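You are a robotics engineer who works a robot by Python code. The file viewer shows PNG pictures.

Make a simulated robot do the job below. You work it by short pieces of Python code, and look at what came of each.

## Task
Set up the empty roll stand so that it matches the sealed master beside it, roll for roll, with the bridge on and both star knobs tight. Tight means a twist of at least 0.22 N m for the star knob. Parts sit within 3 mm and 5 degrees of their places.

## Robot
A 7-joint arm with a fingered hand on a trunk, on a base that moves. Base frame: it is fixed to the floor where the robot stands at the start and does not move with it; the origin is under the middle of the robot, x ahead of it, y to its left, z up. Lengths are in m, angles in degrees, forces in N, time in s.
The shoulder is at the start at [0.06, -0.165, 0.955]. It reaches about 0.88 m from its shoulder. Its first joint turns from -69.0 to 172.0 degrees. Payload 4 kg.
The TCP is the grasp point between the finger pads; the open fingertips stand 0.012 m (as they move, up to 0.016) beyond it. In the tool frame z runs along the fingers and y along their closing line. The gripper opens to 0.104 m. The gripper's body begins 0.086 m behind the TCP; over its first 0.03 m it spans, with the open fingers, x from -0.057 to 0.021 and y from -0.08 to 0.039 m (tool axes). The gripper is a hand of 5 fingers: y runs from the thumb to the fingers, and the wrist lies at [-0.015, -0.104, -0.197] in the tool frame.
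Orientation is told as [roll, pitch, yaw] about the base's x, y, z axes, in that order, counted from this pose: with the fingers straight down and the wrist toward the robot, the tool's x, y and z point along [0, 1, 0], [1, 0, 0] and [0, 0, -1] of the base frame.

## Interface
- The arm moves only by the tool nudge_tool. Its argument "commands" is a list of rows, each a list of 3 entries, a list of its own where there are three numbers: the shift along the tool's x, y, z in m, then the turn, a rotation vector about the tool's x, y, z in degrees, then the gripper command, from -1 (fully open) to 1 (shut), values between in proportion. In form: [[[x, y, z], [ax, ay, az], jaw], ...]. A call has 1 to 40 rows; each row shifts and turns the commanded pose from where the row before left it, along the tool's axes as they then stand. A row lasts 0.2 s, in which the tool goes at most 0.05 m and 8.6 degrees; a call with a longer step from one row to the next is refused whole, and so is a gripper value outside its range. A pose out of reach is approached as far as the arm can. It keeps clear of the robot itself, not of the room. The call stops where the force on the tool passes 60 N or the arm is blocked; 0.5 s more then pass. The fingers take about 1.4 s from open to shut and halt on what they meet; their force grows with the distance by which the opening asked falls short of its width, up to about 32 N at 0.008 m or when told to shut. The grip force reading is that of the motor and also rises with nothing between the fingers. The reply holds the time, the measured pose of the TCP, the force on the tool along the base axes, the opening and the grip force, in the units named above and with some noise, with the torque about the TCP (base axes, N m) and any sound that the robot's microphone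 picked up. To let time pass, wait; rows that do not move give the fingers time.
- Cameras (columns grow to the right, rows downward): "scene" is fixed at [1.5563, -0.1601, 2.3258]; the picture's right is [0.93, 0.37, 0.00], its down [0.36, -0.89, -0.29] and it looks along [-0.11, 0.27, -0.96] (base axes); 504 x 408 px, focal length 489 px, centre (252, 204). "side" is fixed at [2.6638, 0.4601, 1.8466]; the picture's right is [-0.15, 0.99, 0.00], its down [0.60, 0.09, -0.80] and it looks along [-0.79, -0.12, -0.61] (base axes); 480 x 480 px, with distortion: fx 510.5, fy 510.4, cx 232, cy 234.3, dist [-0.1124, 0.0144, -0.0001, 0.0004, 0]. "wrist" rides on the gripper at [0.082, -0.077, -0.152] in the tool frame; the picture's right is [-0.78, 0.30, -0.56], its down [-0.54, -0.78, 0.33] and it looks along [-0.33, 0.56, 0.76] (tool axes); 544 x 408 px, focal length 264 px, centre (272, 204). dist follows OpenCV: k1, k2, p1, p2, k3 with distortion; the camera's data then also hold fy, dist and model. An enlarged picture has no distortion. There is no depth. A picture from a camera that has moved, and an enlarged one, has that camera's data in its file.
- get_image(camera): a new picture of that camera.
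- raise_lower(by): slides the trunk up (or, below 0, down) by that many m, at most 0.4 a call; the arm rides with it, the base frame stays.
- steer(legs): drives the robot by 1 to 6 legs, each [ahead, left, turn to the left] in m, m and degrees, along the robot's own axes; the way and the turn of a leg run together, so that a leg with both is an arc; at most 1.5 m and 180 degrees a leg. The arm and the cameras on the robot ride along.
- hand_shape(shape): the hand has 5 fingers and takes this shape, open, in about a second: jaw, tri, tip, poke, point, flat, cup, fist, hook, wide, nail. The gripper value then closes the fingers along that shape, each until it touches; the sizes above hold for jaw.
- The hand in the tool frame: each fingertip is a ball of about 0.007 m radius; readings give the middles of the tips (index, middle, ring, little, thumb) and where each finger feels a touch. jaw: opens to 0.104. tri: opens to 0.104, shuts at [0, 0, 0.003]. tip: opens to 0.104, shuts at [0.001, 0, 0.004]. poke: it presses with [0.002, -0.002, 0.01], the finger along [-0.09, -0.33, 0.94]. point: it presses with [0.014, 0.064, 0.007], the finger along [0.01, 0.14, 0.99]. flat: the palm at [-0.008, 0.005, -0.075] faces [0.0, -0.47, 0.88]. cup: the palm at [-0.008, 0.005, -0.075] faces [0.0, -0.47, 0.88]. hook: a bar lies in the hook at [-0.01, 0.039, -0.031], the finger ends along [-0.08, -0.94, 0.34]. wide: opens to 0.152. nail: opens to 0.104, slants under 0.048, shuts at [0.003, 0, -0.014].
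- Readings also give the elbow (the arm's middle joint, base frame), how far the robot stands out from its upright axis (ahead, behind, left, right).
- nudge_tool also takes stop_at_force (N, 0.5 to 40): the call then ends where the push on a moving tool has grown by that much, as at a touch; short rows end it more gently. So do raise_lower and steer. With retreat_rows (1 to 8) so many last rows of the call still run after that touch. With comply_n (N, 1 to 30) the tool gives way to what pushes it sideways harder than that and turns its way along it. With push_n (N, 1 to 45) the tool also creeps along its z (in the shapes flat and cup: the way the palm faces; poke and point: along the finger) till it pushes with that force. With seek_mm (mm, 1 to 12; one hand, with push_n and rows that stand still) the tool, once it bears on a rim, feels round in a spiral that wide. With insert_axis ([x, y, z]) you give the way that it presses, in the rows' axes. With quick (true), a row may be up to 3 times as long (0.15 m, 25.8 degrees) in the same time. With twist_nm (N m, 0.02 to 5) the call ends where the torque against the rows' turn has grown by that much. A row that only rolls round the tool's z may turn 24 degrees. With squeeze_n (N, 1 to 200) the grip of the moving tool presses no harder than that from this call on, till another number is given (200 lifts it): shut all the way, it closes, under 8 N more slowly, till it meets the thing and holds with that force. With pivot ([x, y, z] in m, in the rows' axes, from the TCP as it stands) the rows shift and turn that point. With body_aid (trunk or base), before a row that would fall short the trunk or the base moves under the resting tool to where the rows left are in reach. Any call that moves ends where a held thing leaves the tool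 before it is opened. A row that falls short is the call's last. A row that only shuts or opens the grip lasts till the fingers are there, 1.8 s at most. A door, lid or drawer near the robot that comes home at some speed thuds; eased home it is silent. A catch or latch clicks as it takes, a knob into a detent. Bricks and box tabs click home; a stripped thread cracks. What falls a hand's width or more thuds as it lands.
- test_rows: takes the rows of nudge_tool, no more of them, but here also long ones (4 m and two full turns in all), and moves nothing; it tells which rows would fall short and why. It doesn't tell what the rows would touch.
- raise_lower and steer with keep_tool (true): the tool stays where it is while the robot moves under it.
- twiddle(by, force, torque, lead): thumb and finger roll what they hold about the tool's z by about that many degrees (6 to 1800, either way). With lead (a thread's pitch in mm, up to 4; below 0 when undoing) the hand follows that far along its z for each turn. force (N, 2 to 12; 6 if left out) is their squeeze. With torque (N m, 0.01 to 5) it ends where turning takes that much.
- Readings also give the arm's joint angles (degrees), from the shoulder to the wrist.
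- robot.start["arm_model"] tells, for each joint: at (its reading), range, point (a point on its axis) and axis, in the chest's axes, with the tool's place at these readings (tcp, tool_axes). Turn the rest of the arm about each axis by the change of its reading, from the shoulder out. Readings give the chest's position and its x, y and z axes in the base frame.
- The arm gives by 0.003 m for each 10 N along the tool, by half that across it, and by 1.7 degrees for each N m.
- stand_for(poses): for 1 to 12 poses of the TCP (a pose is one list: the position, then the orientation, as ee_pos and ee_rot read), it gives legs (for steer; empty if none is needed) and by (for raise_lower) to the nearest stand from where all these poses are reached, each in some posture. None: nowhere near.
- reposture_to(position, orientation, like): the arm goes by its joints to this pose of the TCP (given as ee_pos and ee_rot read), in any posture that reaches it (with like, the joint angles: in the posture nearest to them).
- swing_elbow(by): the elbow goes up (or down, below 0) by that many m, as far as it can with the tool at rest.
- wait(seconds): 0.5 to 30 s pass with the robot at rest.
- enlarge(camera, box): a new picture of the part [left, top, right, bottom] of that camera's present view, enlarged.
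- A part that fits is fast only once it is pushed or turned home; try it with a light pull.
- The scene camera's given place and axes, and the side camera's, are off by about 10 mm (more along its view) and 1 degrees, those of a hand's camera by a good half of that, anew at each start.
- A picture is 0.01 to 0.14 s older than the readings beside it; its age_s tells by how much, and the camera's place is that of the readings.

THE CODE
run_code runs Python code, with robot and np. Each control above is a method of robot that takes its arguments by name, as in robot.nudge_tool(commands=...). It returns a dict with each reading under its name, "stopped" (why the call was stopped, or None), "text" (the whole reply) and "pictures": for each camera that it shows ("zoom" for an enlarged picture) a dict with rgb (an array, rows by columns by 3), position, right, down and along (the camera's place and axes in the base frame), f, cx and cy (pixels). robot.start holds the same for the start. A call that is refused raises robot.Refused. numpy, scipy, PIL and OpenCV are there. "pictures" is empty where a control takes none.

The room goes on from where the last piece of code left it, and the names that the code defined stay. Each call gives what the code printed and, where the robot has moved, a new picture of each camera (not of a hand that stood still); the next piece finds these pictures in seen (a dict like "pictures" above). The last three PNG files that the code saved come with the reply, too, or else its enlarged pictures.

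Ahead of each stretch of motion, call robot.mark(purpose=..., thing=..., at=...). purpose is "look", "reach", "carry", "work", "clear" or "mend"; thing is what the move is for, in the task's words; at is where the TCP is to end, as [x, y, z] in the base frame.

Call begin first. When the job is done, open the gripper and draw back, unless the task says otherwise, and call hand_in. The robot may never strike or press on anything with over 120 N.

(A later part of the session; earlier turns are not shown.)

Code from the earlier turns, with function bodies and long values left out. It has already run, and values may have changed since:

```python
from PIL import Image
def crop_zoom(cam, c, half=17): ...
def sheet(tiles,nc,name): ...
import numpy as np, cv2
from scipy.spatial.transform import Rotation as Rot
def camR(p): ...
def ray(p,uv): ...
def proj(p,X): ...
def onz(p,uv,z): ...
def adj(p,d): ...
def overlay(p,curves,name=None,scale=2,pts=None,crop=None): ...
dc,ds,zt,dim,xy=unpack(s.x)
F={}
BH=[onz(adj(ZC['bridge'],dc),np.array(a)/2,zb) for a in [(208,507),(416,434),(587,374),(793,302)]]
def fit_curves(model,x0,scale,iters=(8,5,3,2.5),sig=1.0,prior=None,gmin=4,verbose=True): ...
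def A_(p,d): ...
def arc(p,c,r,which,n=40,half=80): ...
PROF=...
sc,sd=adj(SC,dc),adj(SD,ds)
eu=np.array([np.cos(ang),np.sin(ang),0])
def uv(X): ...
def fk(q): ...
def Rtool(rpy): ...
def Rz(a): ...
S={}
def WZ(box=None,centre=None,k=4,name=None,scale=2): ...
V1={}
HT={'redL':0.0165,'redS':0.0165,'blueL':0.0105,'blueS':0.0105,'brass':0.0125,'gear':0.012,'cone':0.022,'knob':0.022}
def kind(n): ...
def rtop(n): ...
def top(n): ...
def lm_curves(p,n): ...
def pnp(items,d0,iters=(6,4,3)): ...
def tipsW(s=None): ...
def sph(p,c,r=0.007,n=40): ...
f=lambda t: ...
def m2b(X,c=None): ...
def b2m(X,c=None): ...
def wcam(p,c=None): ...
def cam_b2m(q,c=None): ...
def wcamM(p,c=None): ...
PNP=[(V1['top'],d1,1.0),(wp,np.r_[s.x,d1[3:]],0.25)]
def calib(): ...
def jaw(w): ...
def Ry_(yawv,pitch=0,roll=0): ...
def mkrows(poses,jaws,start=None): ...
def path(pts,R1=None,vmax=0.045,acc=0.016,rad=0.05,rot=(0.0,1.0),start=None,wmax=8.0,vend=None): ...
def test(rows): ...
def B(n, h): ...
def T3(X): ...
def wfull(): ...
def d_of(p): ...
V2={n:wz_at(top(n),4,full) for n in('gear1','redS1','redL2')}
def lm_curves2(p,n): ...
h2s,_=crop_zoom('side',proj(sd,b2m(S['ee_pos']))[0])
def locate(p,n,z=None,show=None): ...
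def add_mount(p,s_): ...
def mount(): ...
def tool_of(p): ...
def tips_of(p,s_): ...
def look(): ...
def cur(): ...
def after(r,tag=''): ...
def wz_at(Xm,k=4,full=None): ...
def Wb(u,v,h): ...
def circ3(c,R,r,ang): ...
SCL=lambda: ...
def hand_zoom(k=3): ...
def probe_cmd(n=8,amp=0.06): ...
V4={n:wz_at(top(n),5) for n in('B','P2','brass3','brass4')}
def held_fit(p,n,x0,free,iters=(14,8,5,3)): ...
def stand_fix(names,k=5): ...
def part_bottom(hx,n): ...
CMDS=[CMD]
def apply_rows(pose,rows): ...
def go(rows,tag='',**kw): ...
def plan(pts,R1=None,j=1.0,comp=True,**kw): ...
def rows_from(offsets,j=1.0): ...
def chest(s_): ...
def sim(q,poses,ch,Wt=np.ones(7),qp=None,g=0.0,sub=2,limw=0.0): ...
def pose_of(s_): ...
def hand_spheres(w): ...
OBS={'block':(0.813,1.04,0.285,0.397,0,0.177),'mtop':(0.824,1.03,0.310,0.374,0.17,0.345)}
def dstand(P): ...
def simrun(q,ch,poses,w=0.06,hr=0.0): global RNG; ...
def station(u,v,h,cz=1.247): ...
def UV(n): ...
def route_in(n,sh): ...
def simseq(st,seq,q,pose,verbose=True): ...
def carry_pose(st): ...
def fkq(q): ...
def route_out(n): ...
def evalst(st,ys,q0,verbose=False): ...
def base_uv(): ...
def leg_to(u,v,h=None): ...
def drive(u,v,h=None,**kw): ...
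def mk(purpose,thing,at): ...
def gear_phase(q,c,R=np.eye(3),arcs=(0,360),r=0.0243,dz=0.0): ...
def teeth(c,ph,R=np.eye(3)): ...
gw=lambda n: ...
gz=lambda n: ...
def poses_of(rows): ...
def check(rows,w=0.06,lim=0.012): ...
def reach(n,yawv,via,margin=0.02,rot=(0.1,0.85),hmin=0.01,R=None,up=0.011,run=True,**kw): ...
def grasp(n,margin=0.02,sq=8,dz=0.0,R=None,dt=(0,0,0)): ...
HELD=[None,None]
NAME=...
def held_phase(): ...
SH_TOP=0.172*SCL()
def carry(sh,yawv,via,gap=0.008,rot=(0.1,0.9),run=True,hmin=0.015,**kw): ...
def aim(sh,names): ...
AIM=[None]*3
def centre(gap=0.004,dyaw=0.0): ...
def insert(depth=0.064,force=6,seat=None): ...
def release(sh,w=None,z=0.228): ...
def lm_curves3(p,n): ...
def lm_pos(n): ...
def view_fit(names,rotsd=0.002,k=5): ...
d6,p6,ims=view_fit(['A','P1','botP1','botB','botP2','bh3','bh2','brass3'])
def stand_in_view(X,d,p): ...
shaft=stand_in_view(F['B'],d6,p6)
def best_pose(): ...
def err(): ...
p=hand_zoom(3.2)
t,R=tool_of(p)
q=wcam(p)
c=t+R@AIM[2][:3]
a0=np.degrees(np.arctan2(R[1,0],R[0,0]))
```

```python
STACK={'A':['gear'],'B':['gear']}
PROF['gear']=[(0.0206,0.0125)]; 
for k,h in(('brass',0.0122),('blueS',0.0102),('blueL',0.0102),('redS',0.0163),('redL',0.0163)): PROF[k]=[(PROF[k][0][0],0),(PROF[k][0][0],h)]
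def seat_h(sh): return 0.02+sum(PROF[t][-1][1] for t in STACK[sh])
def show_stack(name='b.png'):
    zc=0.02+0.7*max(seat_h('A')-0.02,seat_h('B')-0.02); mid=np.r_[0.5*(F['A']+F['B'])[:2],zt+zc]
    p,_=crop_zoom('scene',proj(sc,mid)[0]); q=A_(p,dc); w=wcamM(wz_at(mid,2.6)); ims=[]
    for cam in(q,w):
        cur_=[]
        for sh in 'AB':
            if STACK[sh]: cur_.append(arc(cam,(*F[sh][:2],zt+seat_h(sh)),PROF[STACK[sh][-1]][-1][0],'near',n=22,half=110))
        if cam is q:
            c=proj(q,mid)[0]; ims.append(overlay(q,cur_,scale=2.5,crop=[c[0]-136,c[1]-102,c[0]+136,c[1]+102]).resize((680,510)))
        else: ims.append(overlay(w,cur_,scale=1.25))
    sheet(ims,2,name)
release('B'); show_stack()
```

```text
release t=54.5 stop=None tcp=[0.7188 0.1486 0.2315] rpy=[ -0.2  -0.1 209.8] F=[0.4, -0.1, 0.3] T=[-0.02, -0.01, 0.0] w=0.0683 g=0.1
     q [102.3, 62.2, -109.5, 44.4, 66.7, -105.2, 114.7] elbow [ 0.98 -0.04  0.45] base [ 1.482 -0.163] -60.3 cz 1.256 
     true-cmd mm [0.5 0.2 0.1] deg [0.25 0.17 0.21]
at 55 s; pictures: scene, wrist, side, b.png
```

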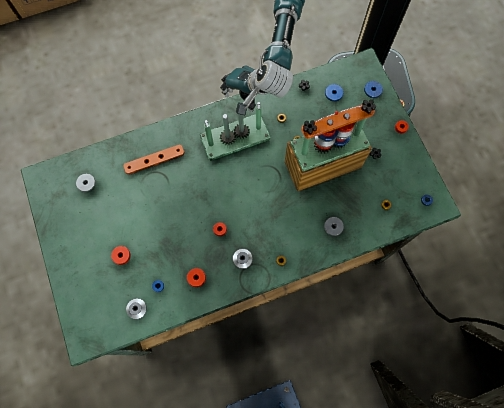

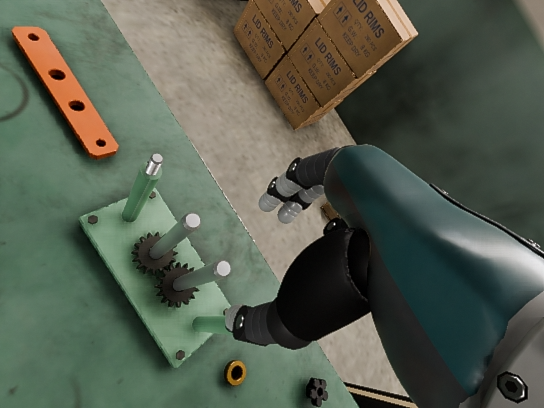

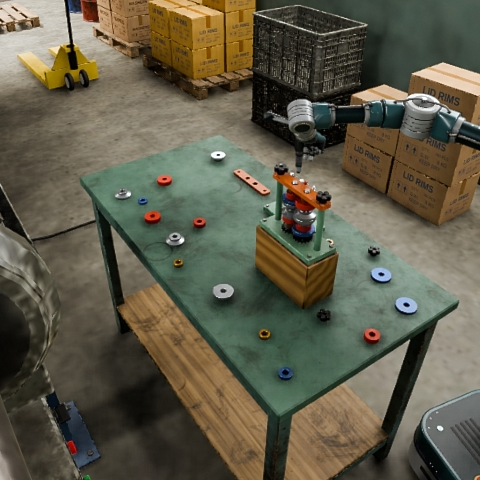

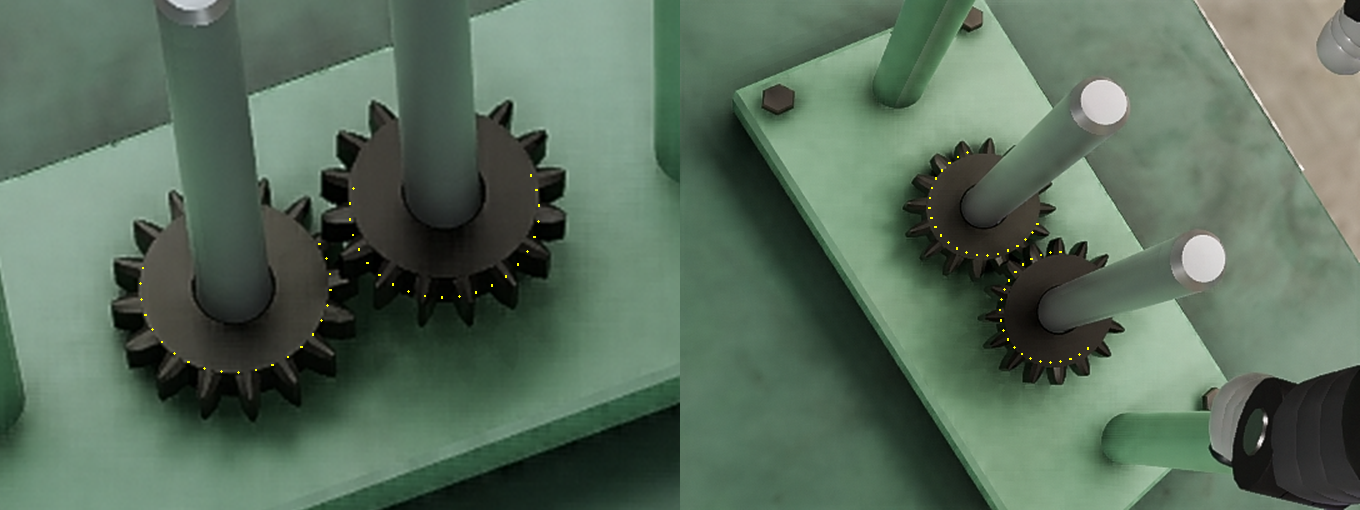

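```python
mid=np.r_[0.5*(F['A']+F['B'])[:2],zt+0.035]
pw=wz_at(mid,6); pc_,_=crop_zoom('scene',proj(sc,mid)[0]); qc=A_(pc_,dc)
def gam(im,g=0.6): return Image.eval(im,lambda v:int(255*(v/255)**g))
gam(overlay(pw,[],scale=2.2)).save('a.png')
c=proj(qc,mid)[0]
def gear_fit(q,sh,z0):
    m=lambda x:[(q,arc(q,(F[sh][0]+x[0],F[sh][1]+x[1],zt+x[2]),0.0206,'near',half=125))]
    return fit_curves(lambda y:m([y[0]*eu[0],y[0]*eu[1],y[1]]),[0,z0],0.001,iters=(5,3,2.5),gmin=1.5)
ga=gear_fit(qc,'A',0.0325); gb=gear_fit(qc,'B',0.043); print(ga,gb)
pA=gear_phase(qc,np.r_[F['A'][:2],zt+ga[1]-0.006],r=0.0255,arcs=(150,370)); pB=gear_phase(qc,np.r_[F['B'][:2],zt+gb[1]-0.006],r=0.0255,arcs=(-100,90)); print(pA,pB)
gam(overlay(qc,teeth(np.r_[F['A'][:2],zt+ga[1]-0.001],pA[0])+teeth(np.r_[F['B'][:2],zt+gb[1]-0.001],pB[0]),scale=5,crop=[c[0]-120,c[1]-90,c[0]+120,c[1]+90])).save('b.png')
```

```text
fit med res 0.19 n 39 / 40
fit med res 0.35 n 40 / 40
[-0.0004  0.0323] [0.0004 0.0422]
(np.float64(8.714358428685607), np.float64(6.726931224203203)) (np.float64(10.618476773392842), np.float64(14.727218529488933))
at 55 s; pictures: a.png, b.png
```

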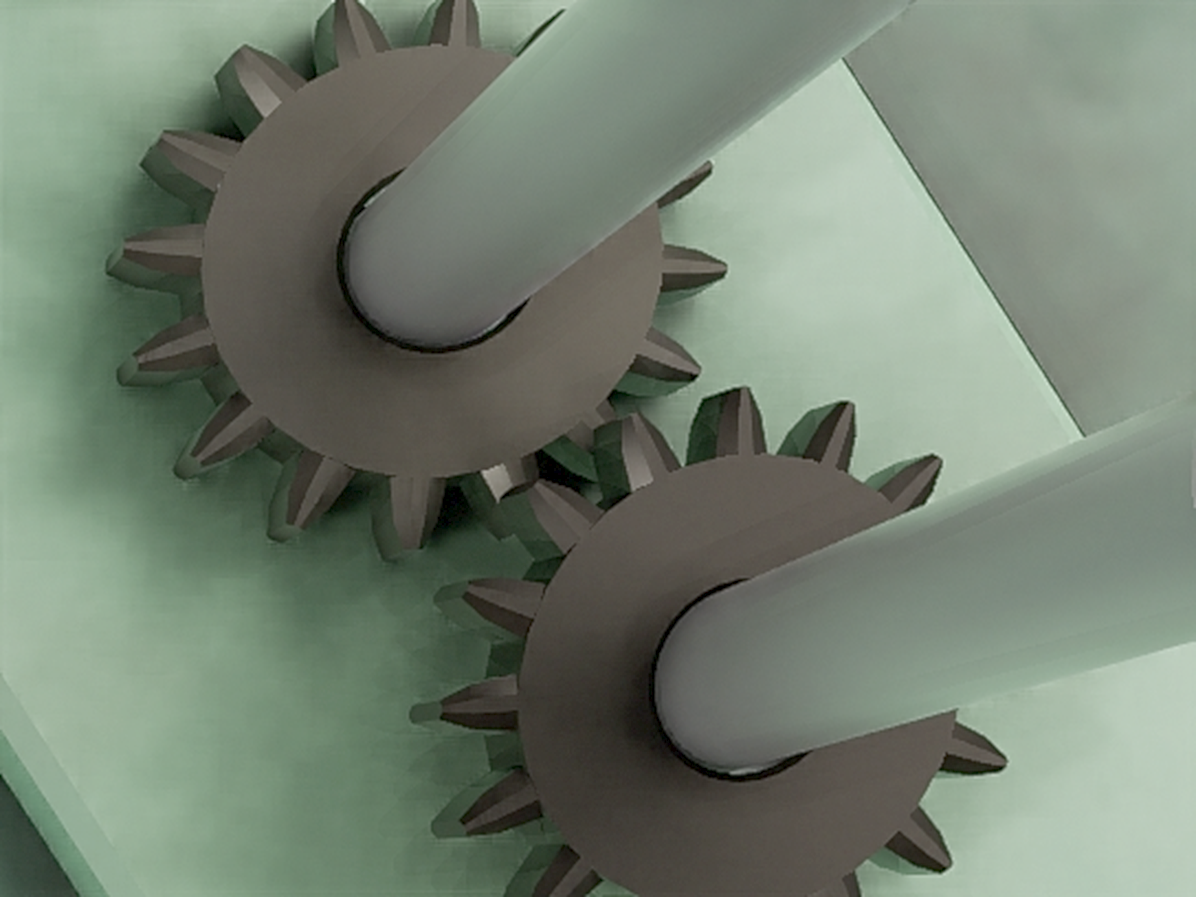

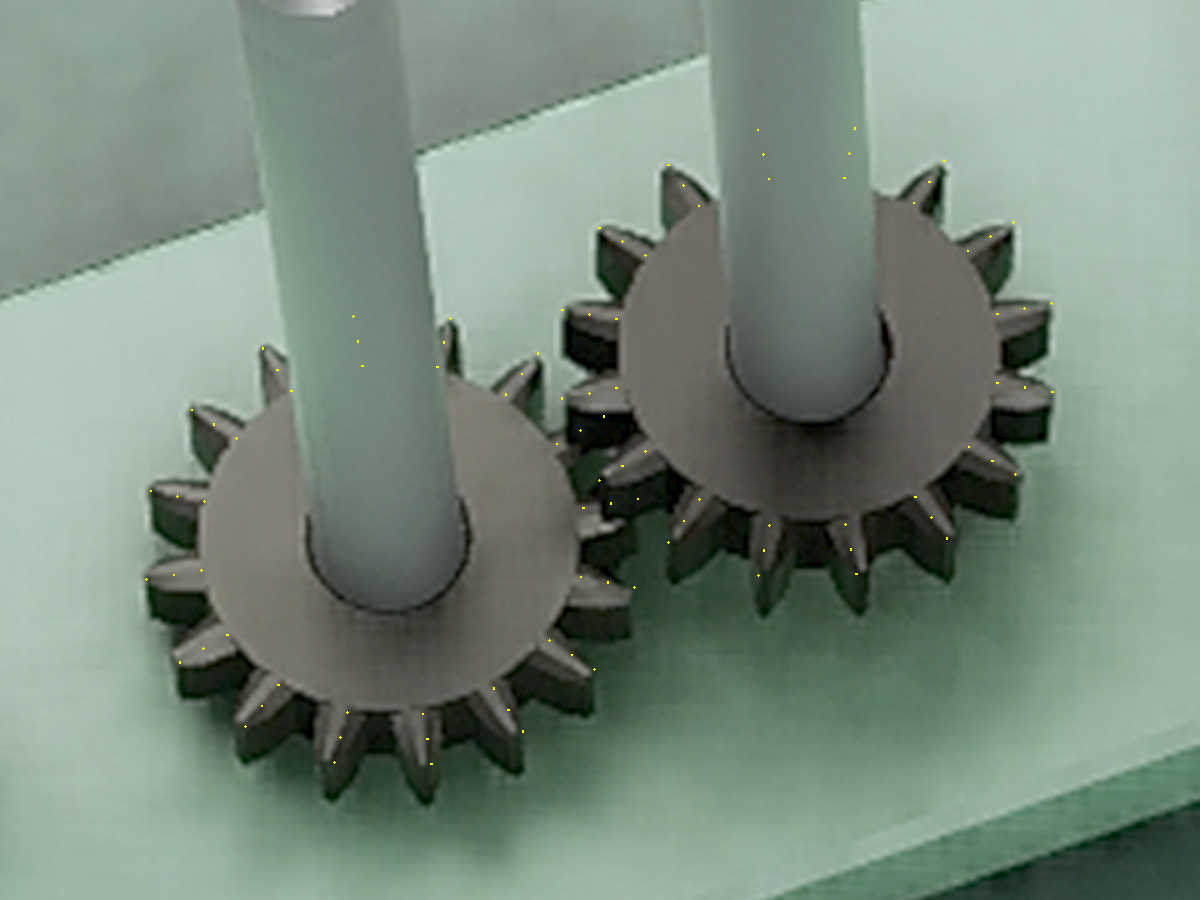

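```python
TIP=np.array([0.0091,0.0583,0.003]); Rm=Ry_(-30,pitch=-10)
def ballpos(r,angd,z=0.0365): a=np.radians(angd); return m2b(np.r_[F['B'][:2]+r*np.array([np.cos(a),np.sin(a)]),zt+z])
pre=ballpos(0.040,111.5)-Rm@TIP
mk('mend','second gear',ballpos(0.031,121)-Rm@TIP)
rows=plan([np.r_[pre[:2],cur()[0][2]+0.005],pre],Rm,j=-1.0,comp=False,rad=0.03,rot=(0.0,0.3),vmax=0.04)
HS=hand_spheres(0.104); HS[0,:3]=TIP; HS[1,1]=0.063; HS[4,1]=0.065
for p,R in poses_of(rows)[::2]+poses_of(rows)[-1:]:
    H=T3(p+HS[:,:3]@R.T); print(T3(p)[0],round((dstand(H)-HS[:,3]).min(),3),round((H[:,2]-HS[:,3]).min(),3))
ok,res=check(rows,0.104)
```

```text
[0.7207 0.1408 0.2317] 0.053 0.22
[0.7253 0.1288 0.2324] 0.041 0.22
[0.7291 0.1192 0.233 ] 0.039 0.219
[0.7325 0.1103 0.2335] 0.045 0.218
[0.7358 0.1017 0.234 ] 0.06 0.217
[0.7393 0.0927 0.2345] 0.064 0.216
[0.7431 0.0827 0.235 ] 0.063 0.215
[0.7481 0.0698 0.2327] 0.062 0.211
[0.7533 0.0565 0.1684] 0.025 0.147
[0.7533 0.0565 0.0886] 0.021 0.067
[0.7533 0.0565 0.0379] 0.021 0.016
[0.7533 0.0565 0.0292] 0.021 0.008
sim [ 114.  109. -139.   81.  101.  -17.  -18.] [ 1.   -0.29  0.36] {'armM': 0.087, 'armS': 0.174, 'handM': 0.074, 'handS': 0.015, 'err': 0.0, 'tab': 0.166, 'dq': 13.843}
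22 rows: every row is in reach
at 55 s; pictures: scene, wrist, side
```

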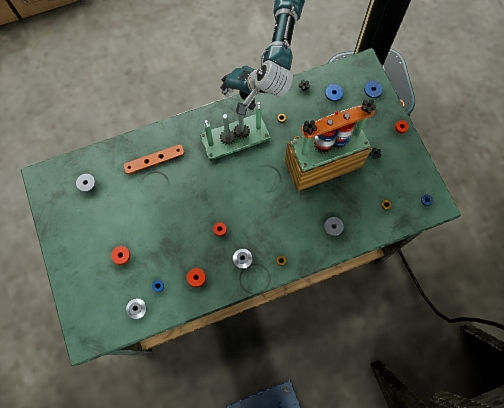

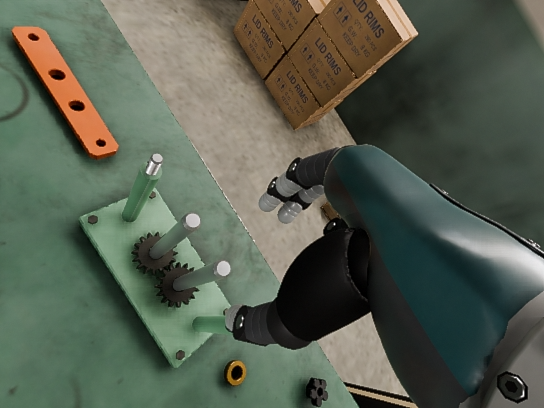

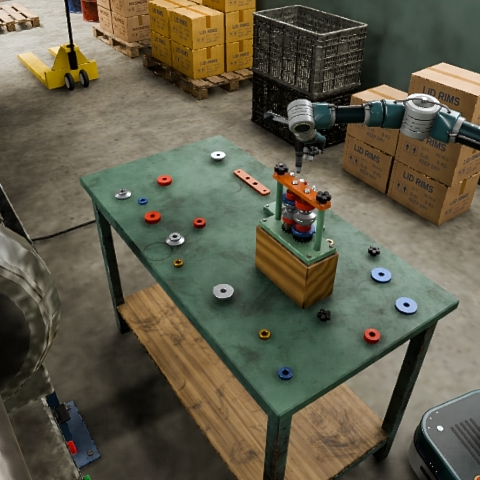

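```python
r=go(rows,'mend'); print(r['fingertips'])
t,R=best_pose(); tp=b2m(t+np.array(r['fingertips'])@R.T)
for i in(0,1):
    d=tp[i]-F['B']; print('tip',i,'r',np.hypot(d[0],d[1]).round(4),'ang',np.degrees(np.arctan2(d[1],d[0])).round(1),'z',(tp[i][2]-zt).round(4))
pc_,_=crop_zoom('scene',proj(sc,mid)[0]); qc=A_(pc_,dc); c=proj(qc,np.r_[F['B'][:2],zt+0.05])[0]
gam(overlay(qc,[sph(qc,x,n=20) for x in tp[:2]],scale=4,crop=[c[0]-140,c[1]-120,c[0]+140,c[1]+90]),0.75).save('b.png')
pw=WZ(centre=(265,175),k=3); q=wcamM(pw)
gam(overlay(q,[sph(q,x,n=20) for x in tp[:2]]+[arc(q,(*F['B'][:2],zt+0.0422),0.0206,'all',n=25)],scale=2),0.75).save('a.png')
```

```text
mend t=59.9 stop=None tcp=[0.7549 0.0565 0.0299] rpy=[  0.1 -10.  -30. ] F=[-0.4, -0.7, 0.2] T=[0.0, 0.0, 0.02] w=0.0972 g=0.1
     q [123.8, 114.1, -139.0, 82.9, 89.0, -24.7, -13.8] elbow [ 1.01 -0.3   0.32] base [ 1.482 -0.163] -60.3 cz 1.2482 
     true-cmd mm [1.4 1.6 0.2] deg [ 0.05 -0.13 -0.08]
[[0.0088, 0.058, 0.0032], [-0.0091, 0.0587, 0.0038], [-0.0254, -0.0073, -0.0551], [-0.036, -0.0088, -0.062], [0.0, -0.0587, 0.0018]]
tip 0 r 0.0413 ang 109.4 z 0.0365
tip 1 r 0.0465 ang 132.3 z 0.0359
at 62 s; pictures: scene, wrist, side, b.png, a.png
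```

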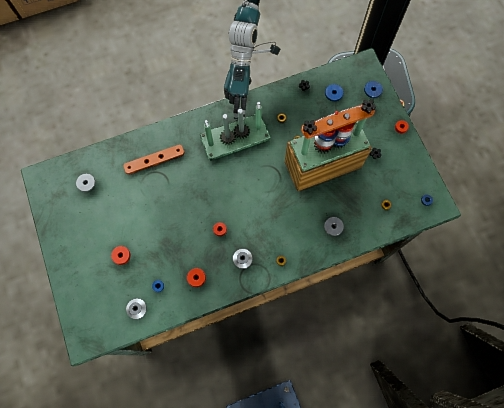

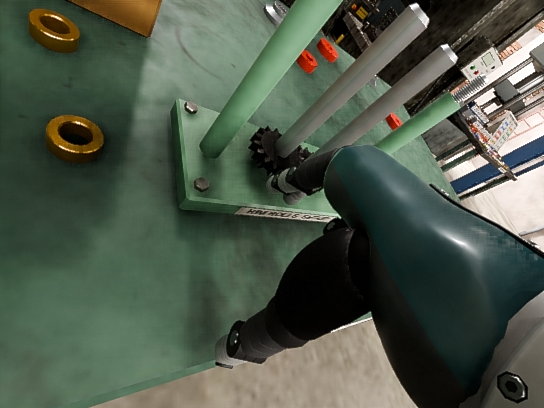

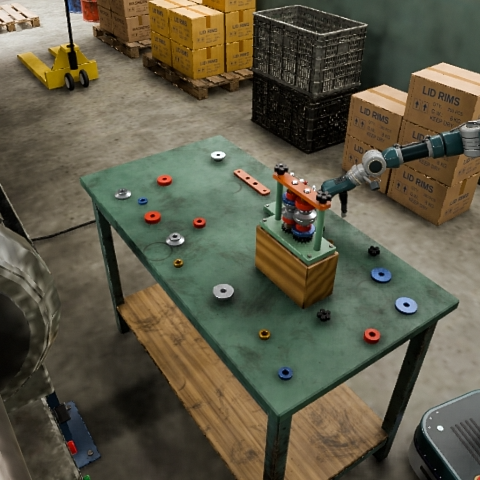

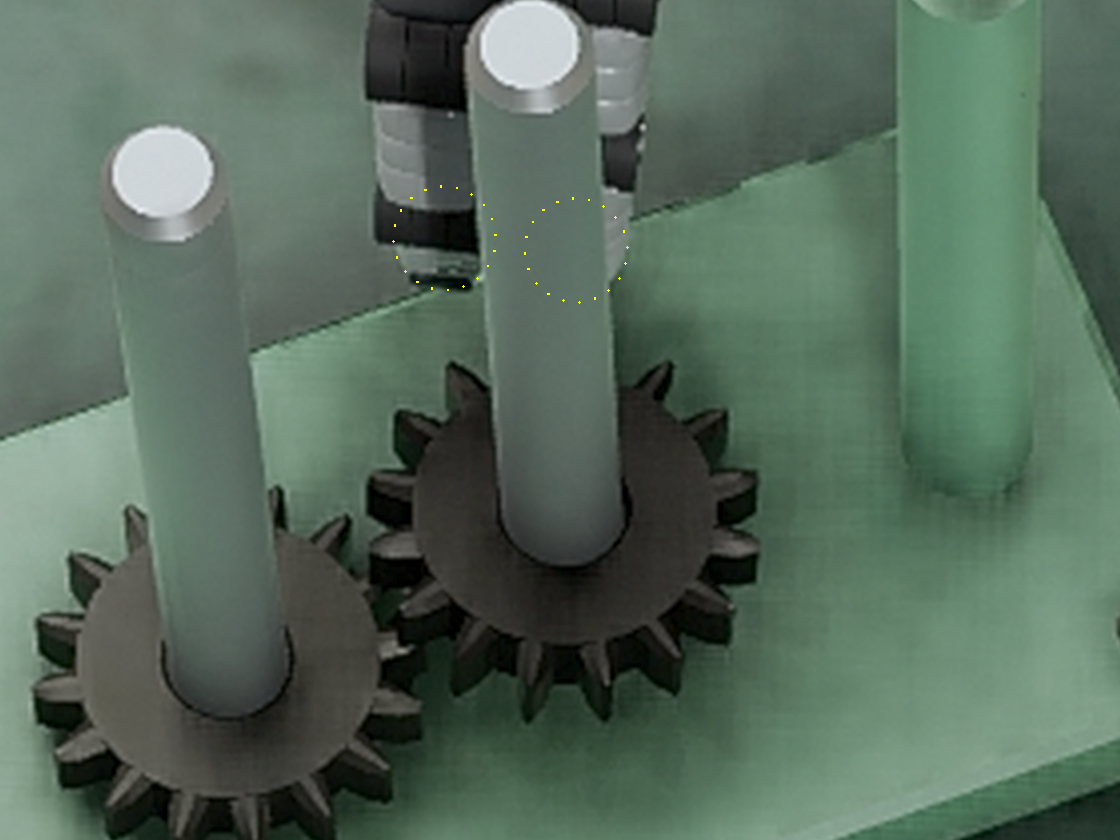

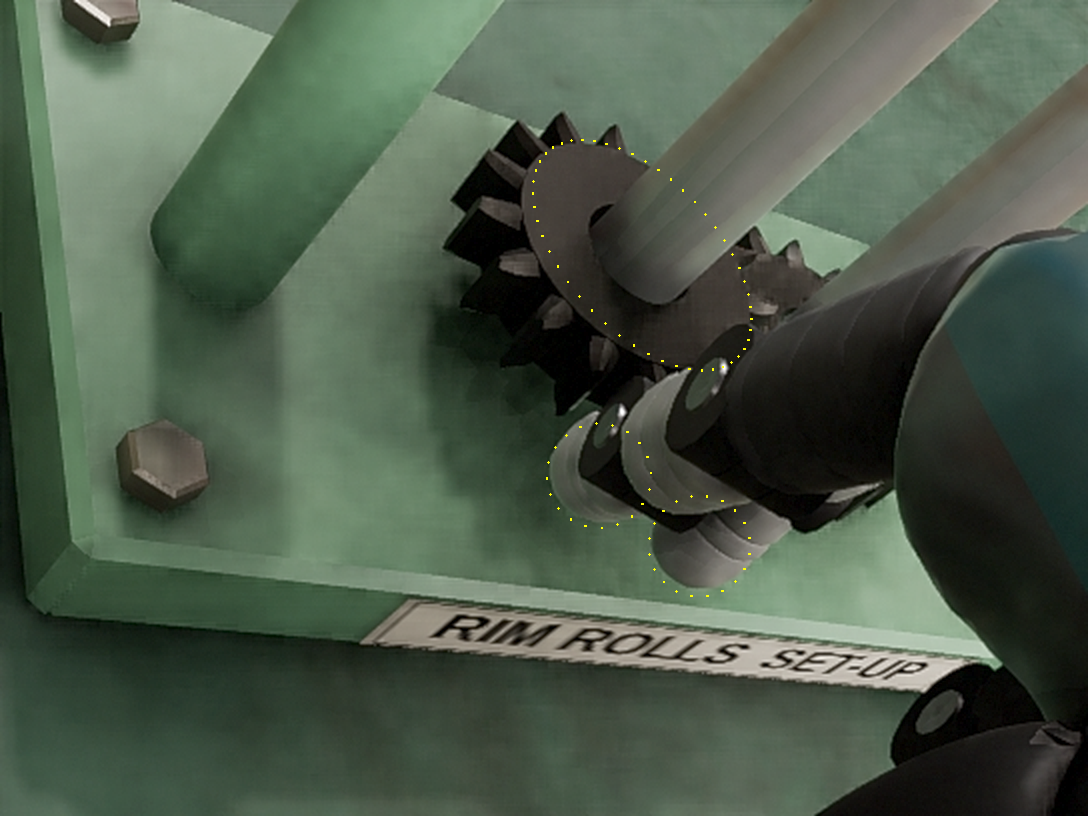

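```python
b0=m2b(tp[0])
way=[(0.037,110.5),(0.0335,111.2),(0.0315,111.8),(0.0308,113),(0.0306,115.5),(0.0306,118),(0.0306,120.5),(0.0308,122),(0.032,122),(0.035,121.5),(0.040,121)]
r=go(rows_from([ballpos(a_,b_)-b0 for a_,b_ in way],j=-1.0),'turn',stop_at_force=8); print(r['text'])
pc_,_=crop_zoom('scene',proj(sc,mid)[0]); qc=A_(pc_,dc); c=proj(qc,mid)[0]
gam(overlay(qc,[arc(qc,(*F[s][:2],zt+0.0323),0.0206,'near',half=120) for s in 'AB'],scale=4,crop=[c[0]-140,c[1]-120,c[0]+140,c[1]+90]),0.75).save('b.png')
```

```text
turn t=67.0 stop=None tcp=[0.7482 0.054  0.0292] rpy=[  0.2  -9.9 -30. ] F=[-0.7, 0.3, 0.7] T=[-0.01, -0.01, 0.01] w=0.0968 g=0.0
     q [125.1, 113.7, -139.7, 80.7, 92.2, -25.2, -17.3] elbow [ 1.01 -0.3   0.32] base [ 1.482 -0.163] -60.4 cz 1.2482 
     true-cmd mm [0.8 2.3 0. ] deg [ 0.07 -0.2   0.02]
clock: 67.0
ee_pos: [1.2206, 0.5564, 0.8796]
ee_rot: [0.2, -10.0, -77.8]
wrist_force: [-0.7, 0.3, 0.7]
wrist_torque: [-0.01, -0.01, 0.01]
gripper_width: 0.0968
grasp_force: 0.0
shape: tri
fingertips: [[0.0085, 0.059, 0.0037], [-0.0091, 0.0587, 0.0038], [-0.0254, -0.0073, -0.0551], [-0.036, -0.0088, -0.062], [0.0, -0.0587, 0.0018]]
joint angles: [125.1, 113.7, -139.7, 80.7, 92.2, -25.2, -17.3]
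elbow: [1.1751, 0.994, 1.164]
joints allow a turn about the tool's z of: [0.0, -40.0]
trunk travel left (down, up): [-0.743, 0.167]
robot x, y, heading: [1.6112, 1.2044, -60.4]
stands out: [0.437, 0.24, 0.24, 0.721]
chest position: [1.6057, 1.1998, 1.2482]
chest axes: [[0.4947, -0.8691, -0.0004], [0.8691, 0.4947, 0.0047], [-0.0039, -0.0026, 1.0]]
at 68 s; pictures: scene, wrist, side, b.png
```

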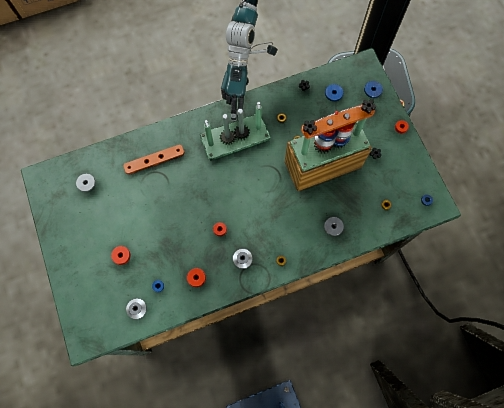

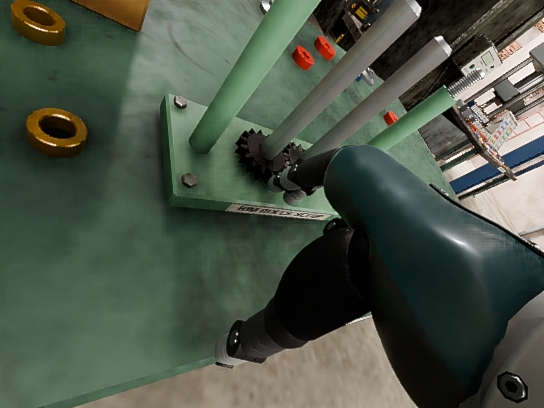

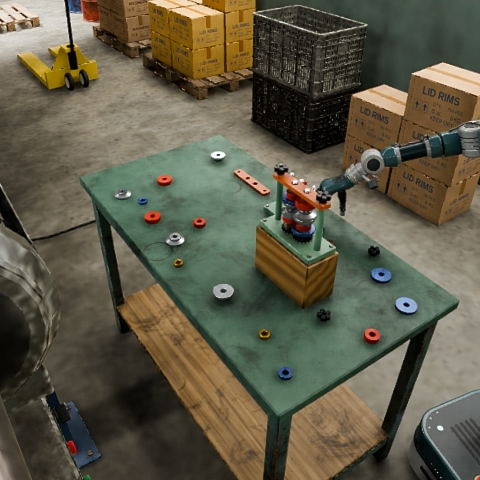

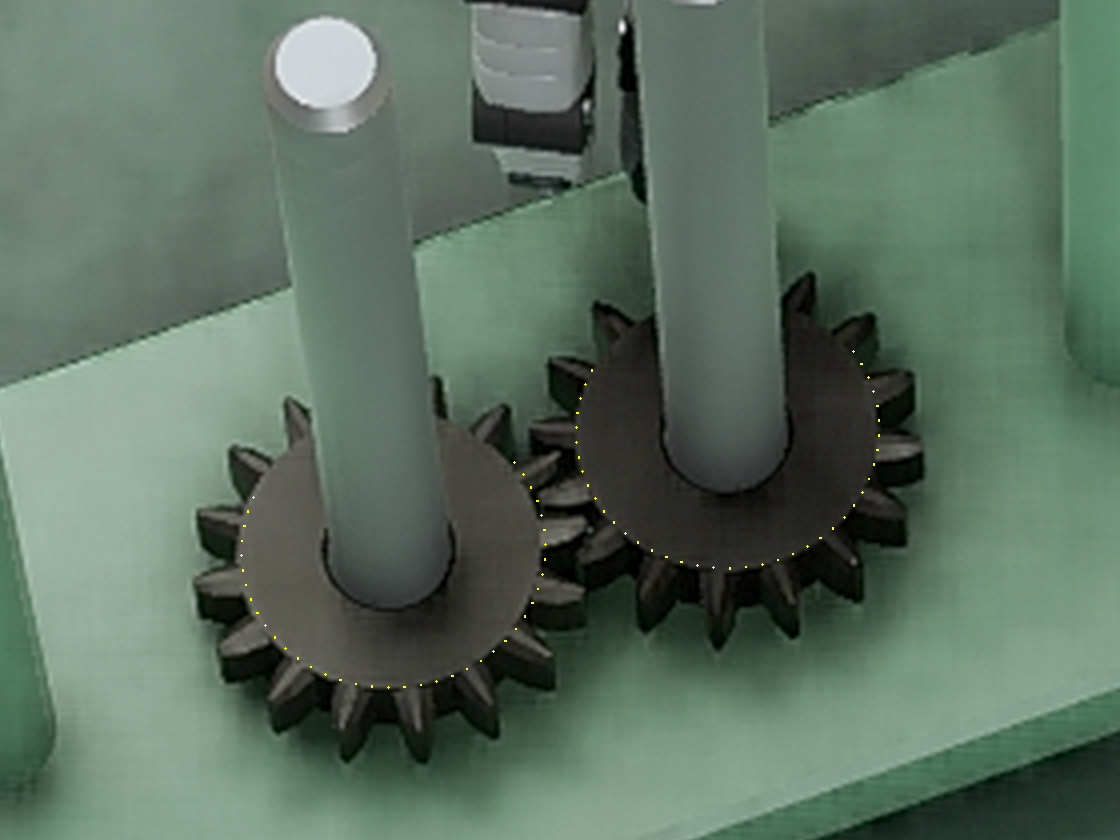

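```python
def on_tool_plane(p,uv_,x0):
    q=wcam(p); t,R=tool_of(p); o,d=ray(q,uv_); o=R.T@(o-t); d=R.T@d; return o+d*(x0-o[0])/d[0]
print('w .102 DIP,PIP',on_tool_plane(V1['fi'],np.array((245,147))/1.25,0.0175),on_tool_plane(V1['fi'],np.array((367,90))/1.25,0.020))
print('w .076 DIP',on_tool_plane(V2['fi'],np.array((535,123))/2,0.0175),'PIP',on_tool_plane(V2['gear1'],np.array(((296-272)*4+V2['gear1']['cx'],(166-204)*4+V2['gear1']['cy'])),0.020))
p=V4['B']
for nm,a_,x0 in(('w .044 DIP',(270,196),0.0175),('PIP',(291,173),0.020)): print(nm,on_tool_plane(p,np.array(((a_[0]-272)*5+p['cx'],(a_[1]-204)*5+p['cy'])),x0))
t2,R2=tool_of(V2['gear1'])
for nm,a_,x0 in(('side .076 index DIP',(458,645),0.0175),('index PIP',(460,552),0.020),('middle PIP',(368,528),-0.001),('thumb IP',(797,488),0.009)):
    o,d=ray(adj(h2s,ds),np.array(a_)/2.5); o=R2.T@(m2b(o)-t2); d=R2.T@d; print(nm,o+d*(x0-o[0])/d[0])
# block face from wrist views
q=wcamM(V4['P2']); print('block corner',uv(onz(q,(1001-544,293),zt)))
q=wcamM(V1['stand']); print(uv(onz(q,np.array((606,272))/2,zt)),uv(onz(q,np.array((780,279))/2,zt)))
q=wcamM(V1['master']); print('top',uv(onz(q,np.array((425,578))/2,zt+0.150)))
pp,_=crop_zoom('side',proj(sd,b2m(best_pose()[0]+best_pose()[1]@[0.082,-0.077,-0.152]))[0]); q=A_(pp,ds)
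overlay(q,[sph(q,b2m(best_pose()[0]+best_pose()[1]@h[:3]),r=h[3],n=24) for h in hand_spheres(0.104)],'a.png',scale=2);
```

```text
w .102 DIP,PIP [ 0.0175  0.0518 -0.0153] [ 0.02    0.0413 -0.0417]
w .076 DIP [ 0.0175  0.0471 -0.0138] PIP [ 0.02    0.0416 -0.0439]
w .044 DIP [ 0.0175  0.0321 -0.0165]
PIP [ 0.02    0.0376 -0.0406]
side .076 index DIP [ 0.0175  0.0387 -0.0125]
index PIP [ 0.02    0.0376 -0.0385]
middle PIP [-0.001   0.0503 -0.0389]
thumb IP [ 0.009  -0.0596 -0.0187]
block corner [0.8162 0.2894]
[0.817  0.2889] [0.8157 0.3975]
top [0.8137 0.2858]
at 70 s; pictures: a.png
```

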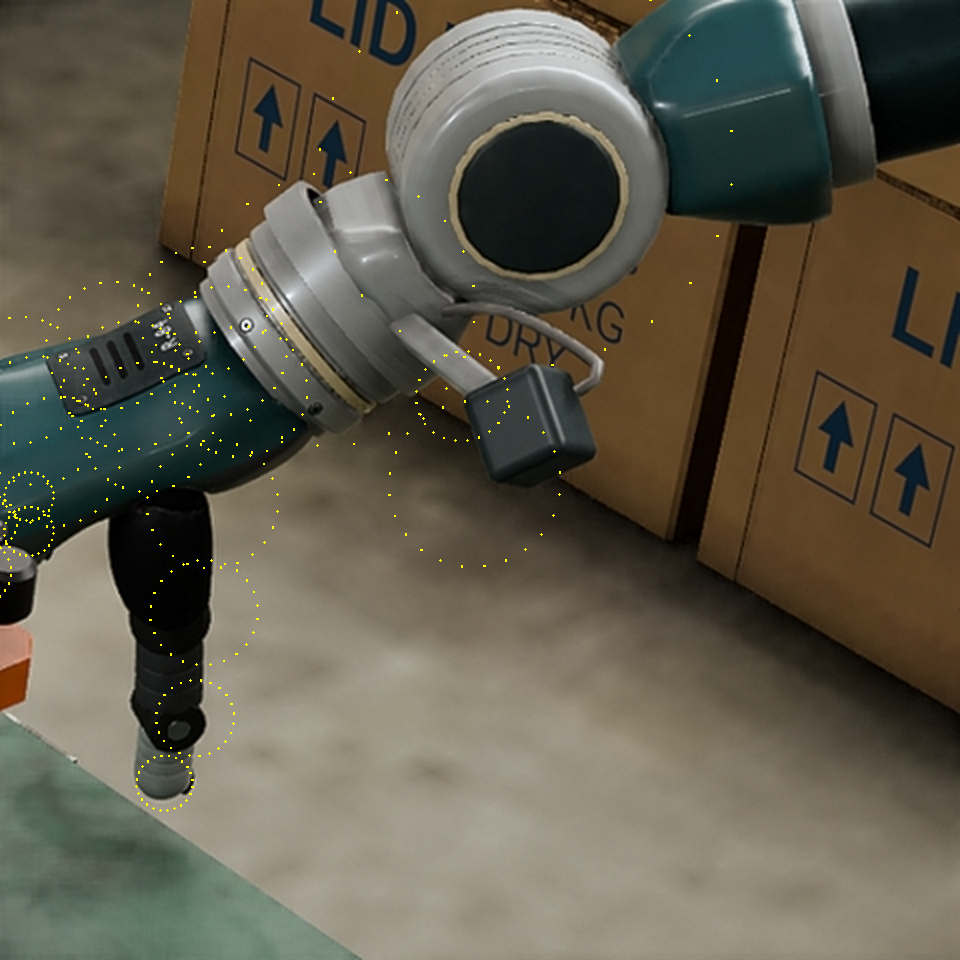

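```python
def hand_spheres(w):
    h=w/2; L=[(0.009,h+0.007,0.0035,0.007),(0.010,0.85*h+0.012,-0.014,0.010),(0.011,0.034+0.1*w,-0.041,0.0115),(-0.009,h+0.007,0.0035,0.007),(-0.009,0.85*h+0.019,-0.014,0.010),(-0.01,0.038+0.25*w,-0.042,0.0115),
    (-0.031,0.027,-0.035,0.010),(-0.028,0.003,-0.043,0.009),(-0.025,-0.006,-0.06,0.007),(-0.047,0.017,-0.044,0.010),(-0.041,0,-0.052,0.008),(-0.036,-0.007,-0.065,0.007),(-0.049,0.02,-0.082,0.011),(-0.032,0.03,-0.08,0.011),(-0.01,0.034,-0.08,0.012),(0.011,0.03,-0.08,0.012),
    (0,-h-0.008,0.003,0.008),(0,-0.7*h-0.026,-0.019,0.011),(0,-0.3*h-0.036,-0.055,0.014),(0,-0.04,-0.09,0.016),
    (-0.015,-0.066,-0.147,0.036),(-0.015,-0.104,-0.197,0.05),(0.089,-0.089,-0.169,0.019),(0.083,-0.079,-0.154,0.012),(0.05,-0.08,-0.16,0.012)]
    for x in(-0.04,-0.018,0.004):
        for s in(0.2,0.5,0.8): L.append((x,0.02-0.075*s,-0.09-0.048*s,0.018))
    return np.array(L)
OBS['block']=(0.813,1.04,0.286,0.398,0,0.177)
n='brass4'; u_,v_=UV(n)
reach(n,-55,[Wb(0.80,0.035,0.07),Wb(0.90,0.12,0.10),Wb(u_+0.002,v_-0.008,0.07)],margin=0.016,rot=(0.0,0.6),run=False)
```

```text
sim [ 104.   72. -140.   93.   45.  -44.   93.] [ 0.96 -0.1   0.42] {'armM': 0.09, 'armS': 0.138, 'handM': 0.008, 'handS': 0.037, 'err': 0.0, 'tab': 0.172, 'dq': 20.792}
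11 rows: every row is in reach
NOT RUN
at 71 s; pictures: scene, wrist, side
```

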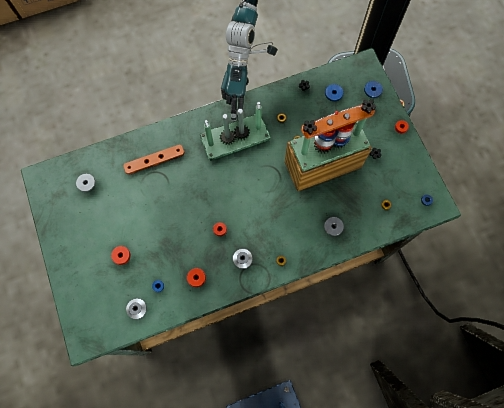

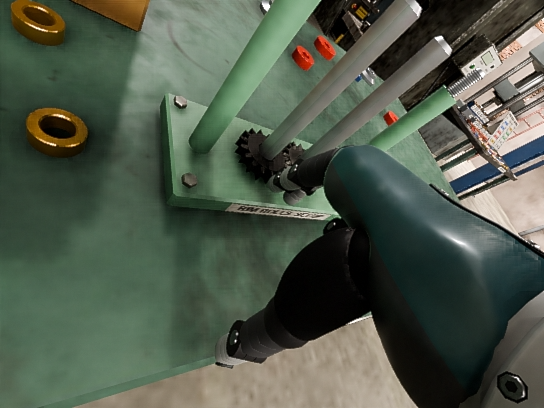

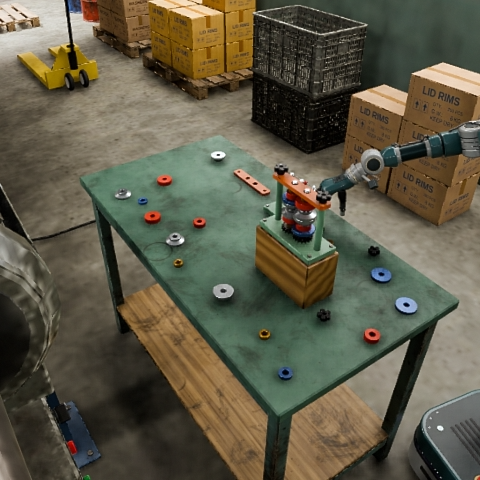

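```python
def grasp(n,margin=0.02,sq=8,dz=0.0,R=None,dt=(0,0,0)):
    t,Rt=cur(); tb=best_pose()[0]; gp=locate(wz_at(top(n),4),n); gm=B(n,0)
    g=0.5*(gp+(tb-t))+0.5*gm; g[2]=gm[2]; tgt=g+[0,0,gz(n)+dz]+Rt@np.array(dt)
    rows=plan([tgt],R,j=jaw(gw(n)+margin),vmax=0.008,acc=0.006)+[[[0,0,0],[0,0,0],1.0]]
    r=go(rows,'grasp',squeeze_n=sq); print('     tips',r['fingertips'])
    tb,Rt=best_pose(); z0=tb[2]-(gm[2]+HT[kind(n)]*SCL()); print('     tcp over table',round(tb[2]-gm[2],4))
    hx,im=held_fit(hand_zoom(4 if gw(n)<0.045 else 3.2),n,[0,0,z0,0,0,0],[0,1,5]); HELD[:]=[n,hx]; im.save('a.png'); return r
HT.update(brass=0.0123,blueS=0.0103,blueL=0.0103,redS=0.0163,redL=0.0163)
r=reach(n,-55,[Wb(0.80,0.035,0.07),Wb(0.90,0.12,0.10),Wb(u_+0.002,v_-0.008,0.07)],margin=0.016,rot=(0.0,0.6),hmin=0.005,vmax=0.032)
if r: grasp(n,margin=0.016,R=Ry_(-55))
```

```text
sim [ 104.   72. -140.   93.   45.  -44.   93.] [ 0.96 -0.1   0.42] {'armM': 0.09, 'armS': 0.138, 'handM': 0.008, 'handS': 0.037, 'err': 0.0, 'tab': 0.173, 'dq': 16.745}
13 rows: every row is in reach
reach t=76.1 stop=None tcp=[0.8818 0.2341 0.0238] rpy=[  0.    0.3 -54.9] F=[-0.2, -0.2, -0.3] T=[-0.01, 0.0, -0.02] w=0.0423 g=0.0
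     q [101.5, 76.0, -132.3, 94.9, 45.7, -48.0, 87.7] elbow [ 0.96 -0.12  0.39] base [ 1.482 -0.163] -60.3 cz 1.2342 
     true-cmd mm [-0.2  0.9  0.7] deg [ 0.25 -0.06  0.09]
locate brass4 diff mm [-0.5  0.1]
grasp t=77.8 stop=None tcp=[0.8828 0.2349 0.0122] rpy=[  0.3   0.2 -54.9] F=[0.4, 1.1, 2.3] T=[0.04, -0.01, 0.0] w=0.0255 g=0.3
     q [99.0, 75.6, -131.1, 94.1, 44.4, -46.9, 89.2] elbow [ 0.96 -0.11  0.39] base [ 1.482 -0.163] -60.3 cz 1.2311 {'touch': [None, None, None, None, [0.0041, -0.0259, 0.0122]]}
     true-cmd mm [1.2 1.8 0.7] deg [ 0.33 -0.32  0.21]
     tips [[0.0091, 0.0188, 0.0036], [-0.0085, 0.0201, 0.0043], [-0.0254, -0.0073, -0.0551], [-0.0356, -0.0079, -0.0622], [0.0005, -0.0232, 0.0032]]
     tcp over table 0.0119
held brass4 top centre mm [-0.1 -0.2 -0.2] tilt [0. 0.] size 0.0327
at 78 s; pictures: scene, wrist, side, a.png
```

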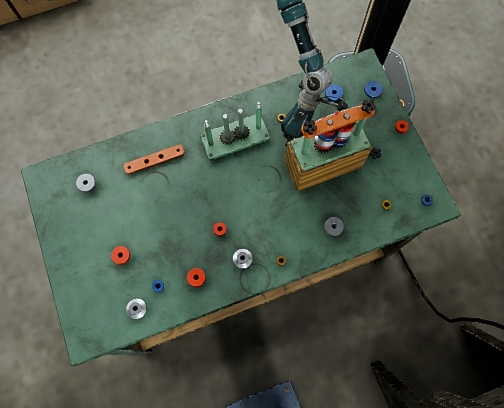

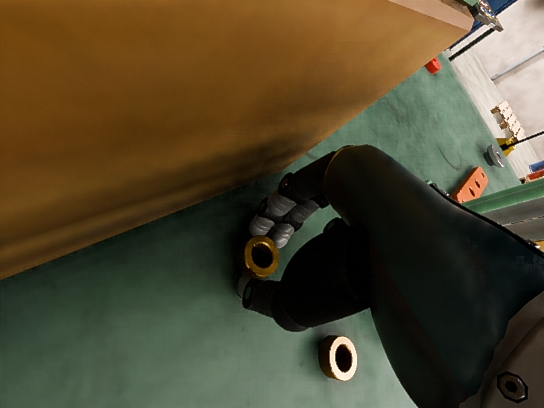

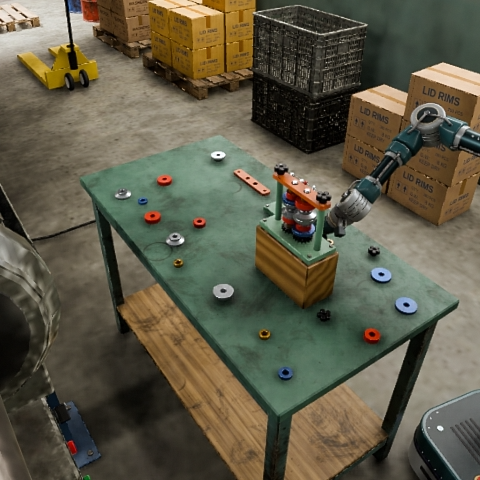

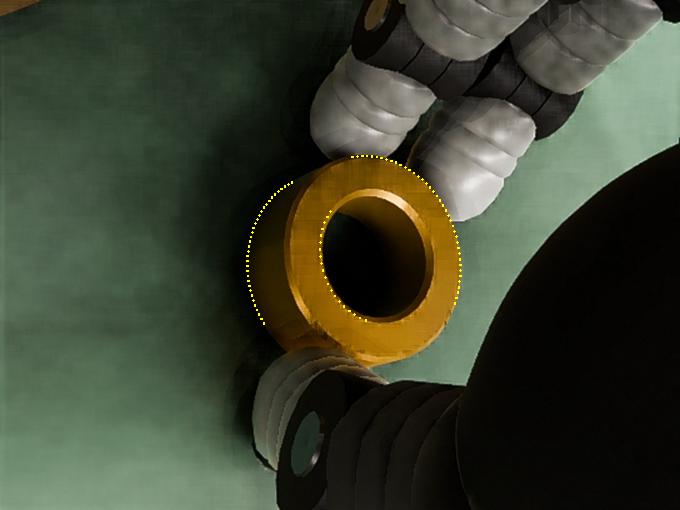

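```python
def regrip(n,up=0.001,sq=8):
    r=go(rows_from([[0,0,up]])+[[[0,0,0],[0,0,0],1.0]]*2,'close',squeeze_n=sq); print('     tips',r['fingertips'])
    gm=B(n,0); tb,Rt=best_pose(); z0=tb[2]-(gm[2]+HT[kind(n)]*SCL()); print('     tcp over table',round(tb[2]-gm[2],4))
    hx,im=held_fit(hand_zoom(4 if gw(n)<0.045 else 3.2),n,[0,0,z0,0,0,0],[0,1,5]); HELD[:]=[n,hx]; im.save('a.png'); return r
r=regrip(n)
```

```text
close t=79.0 stop=None tcp=[0.8817 0.2367 0.0136] rpy=[  0.3   0.1 -55. ] F=[-0.7, -0.2, -0.7] T=[-0.02, -0.01, -0.04] w=0.0194 g=7.9
     q [99.9, 76.0, -131.2, 94.7, 44.8, -47.6, 88.5] elbow [ 0.96 -0.12  0.38] base [ 1.482 -0.163] -60.3 cz 1.2271 {'mean force': [-0.05, 0.19, -0.4], 'touch': [[0.0065, 0.0111, 0.004], [-0.0052, 0.0127, 0.0037], None, None, [-0.0012, -0.0139, 0.0034]]}
     true-cmd mm [1.4 0.2 0.7] deg [ 0.29 -0.27  0.14]
     tips [[0.0087, 0.015, 0.0036], [-0.0083, 0.0172, 0.0028], [-0.0241, -0.0071, -0.0615], [-0.0354, -0.008, -0.067], [-0.0003, -0.0203, 0.0031]]
     tcp over table 0.013
held brass4 top centre mm [-1.1  0.4  0.9] tilt [0. 0.] size 0.0477
at 79 s; pictures: scene, wrist, side, a.png
```

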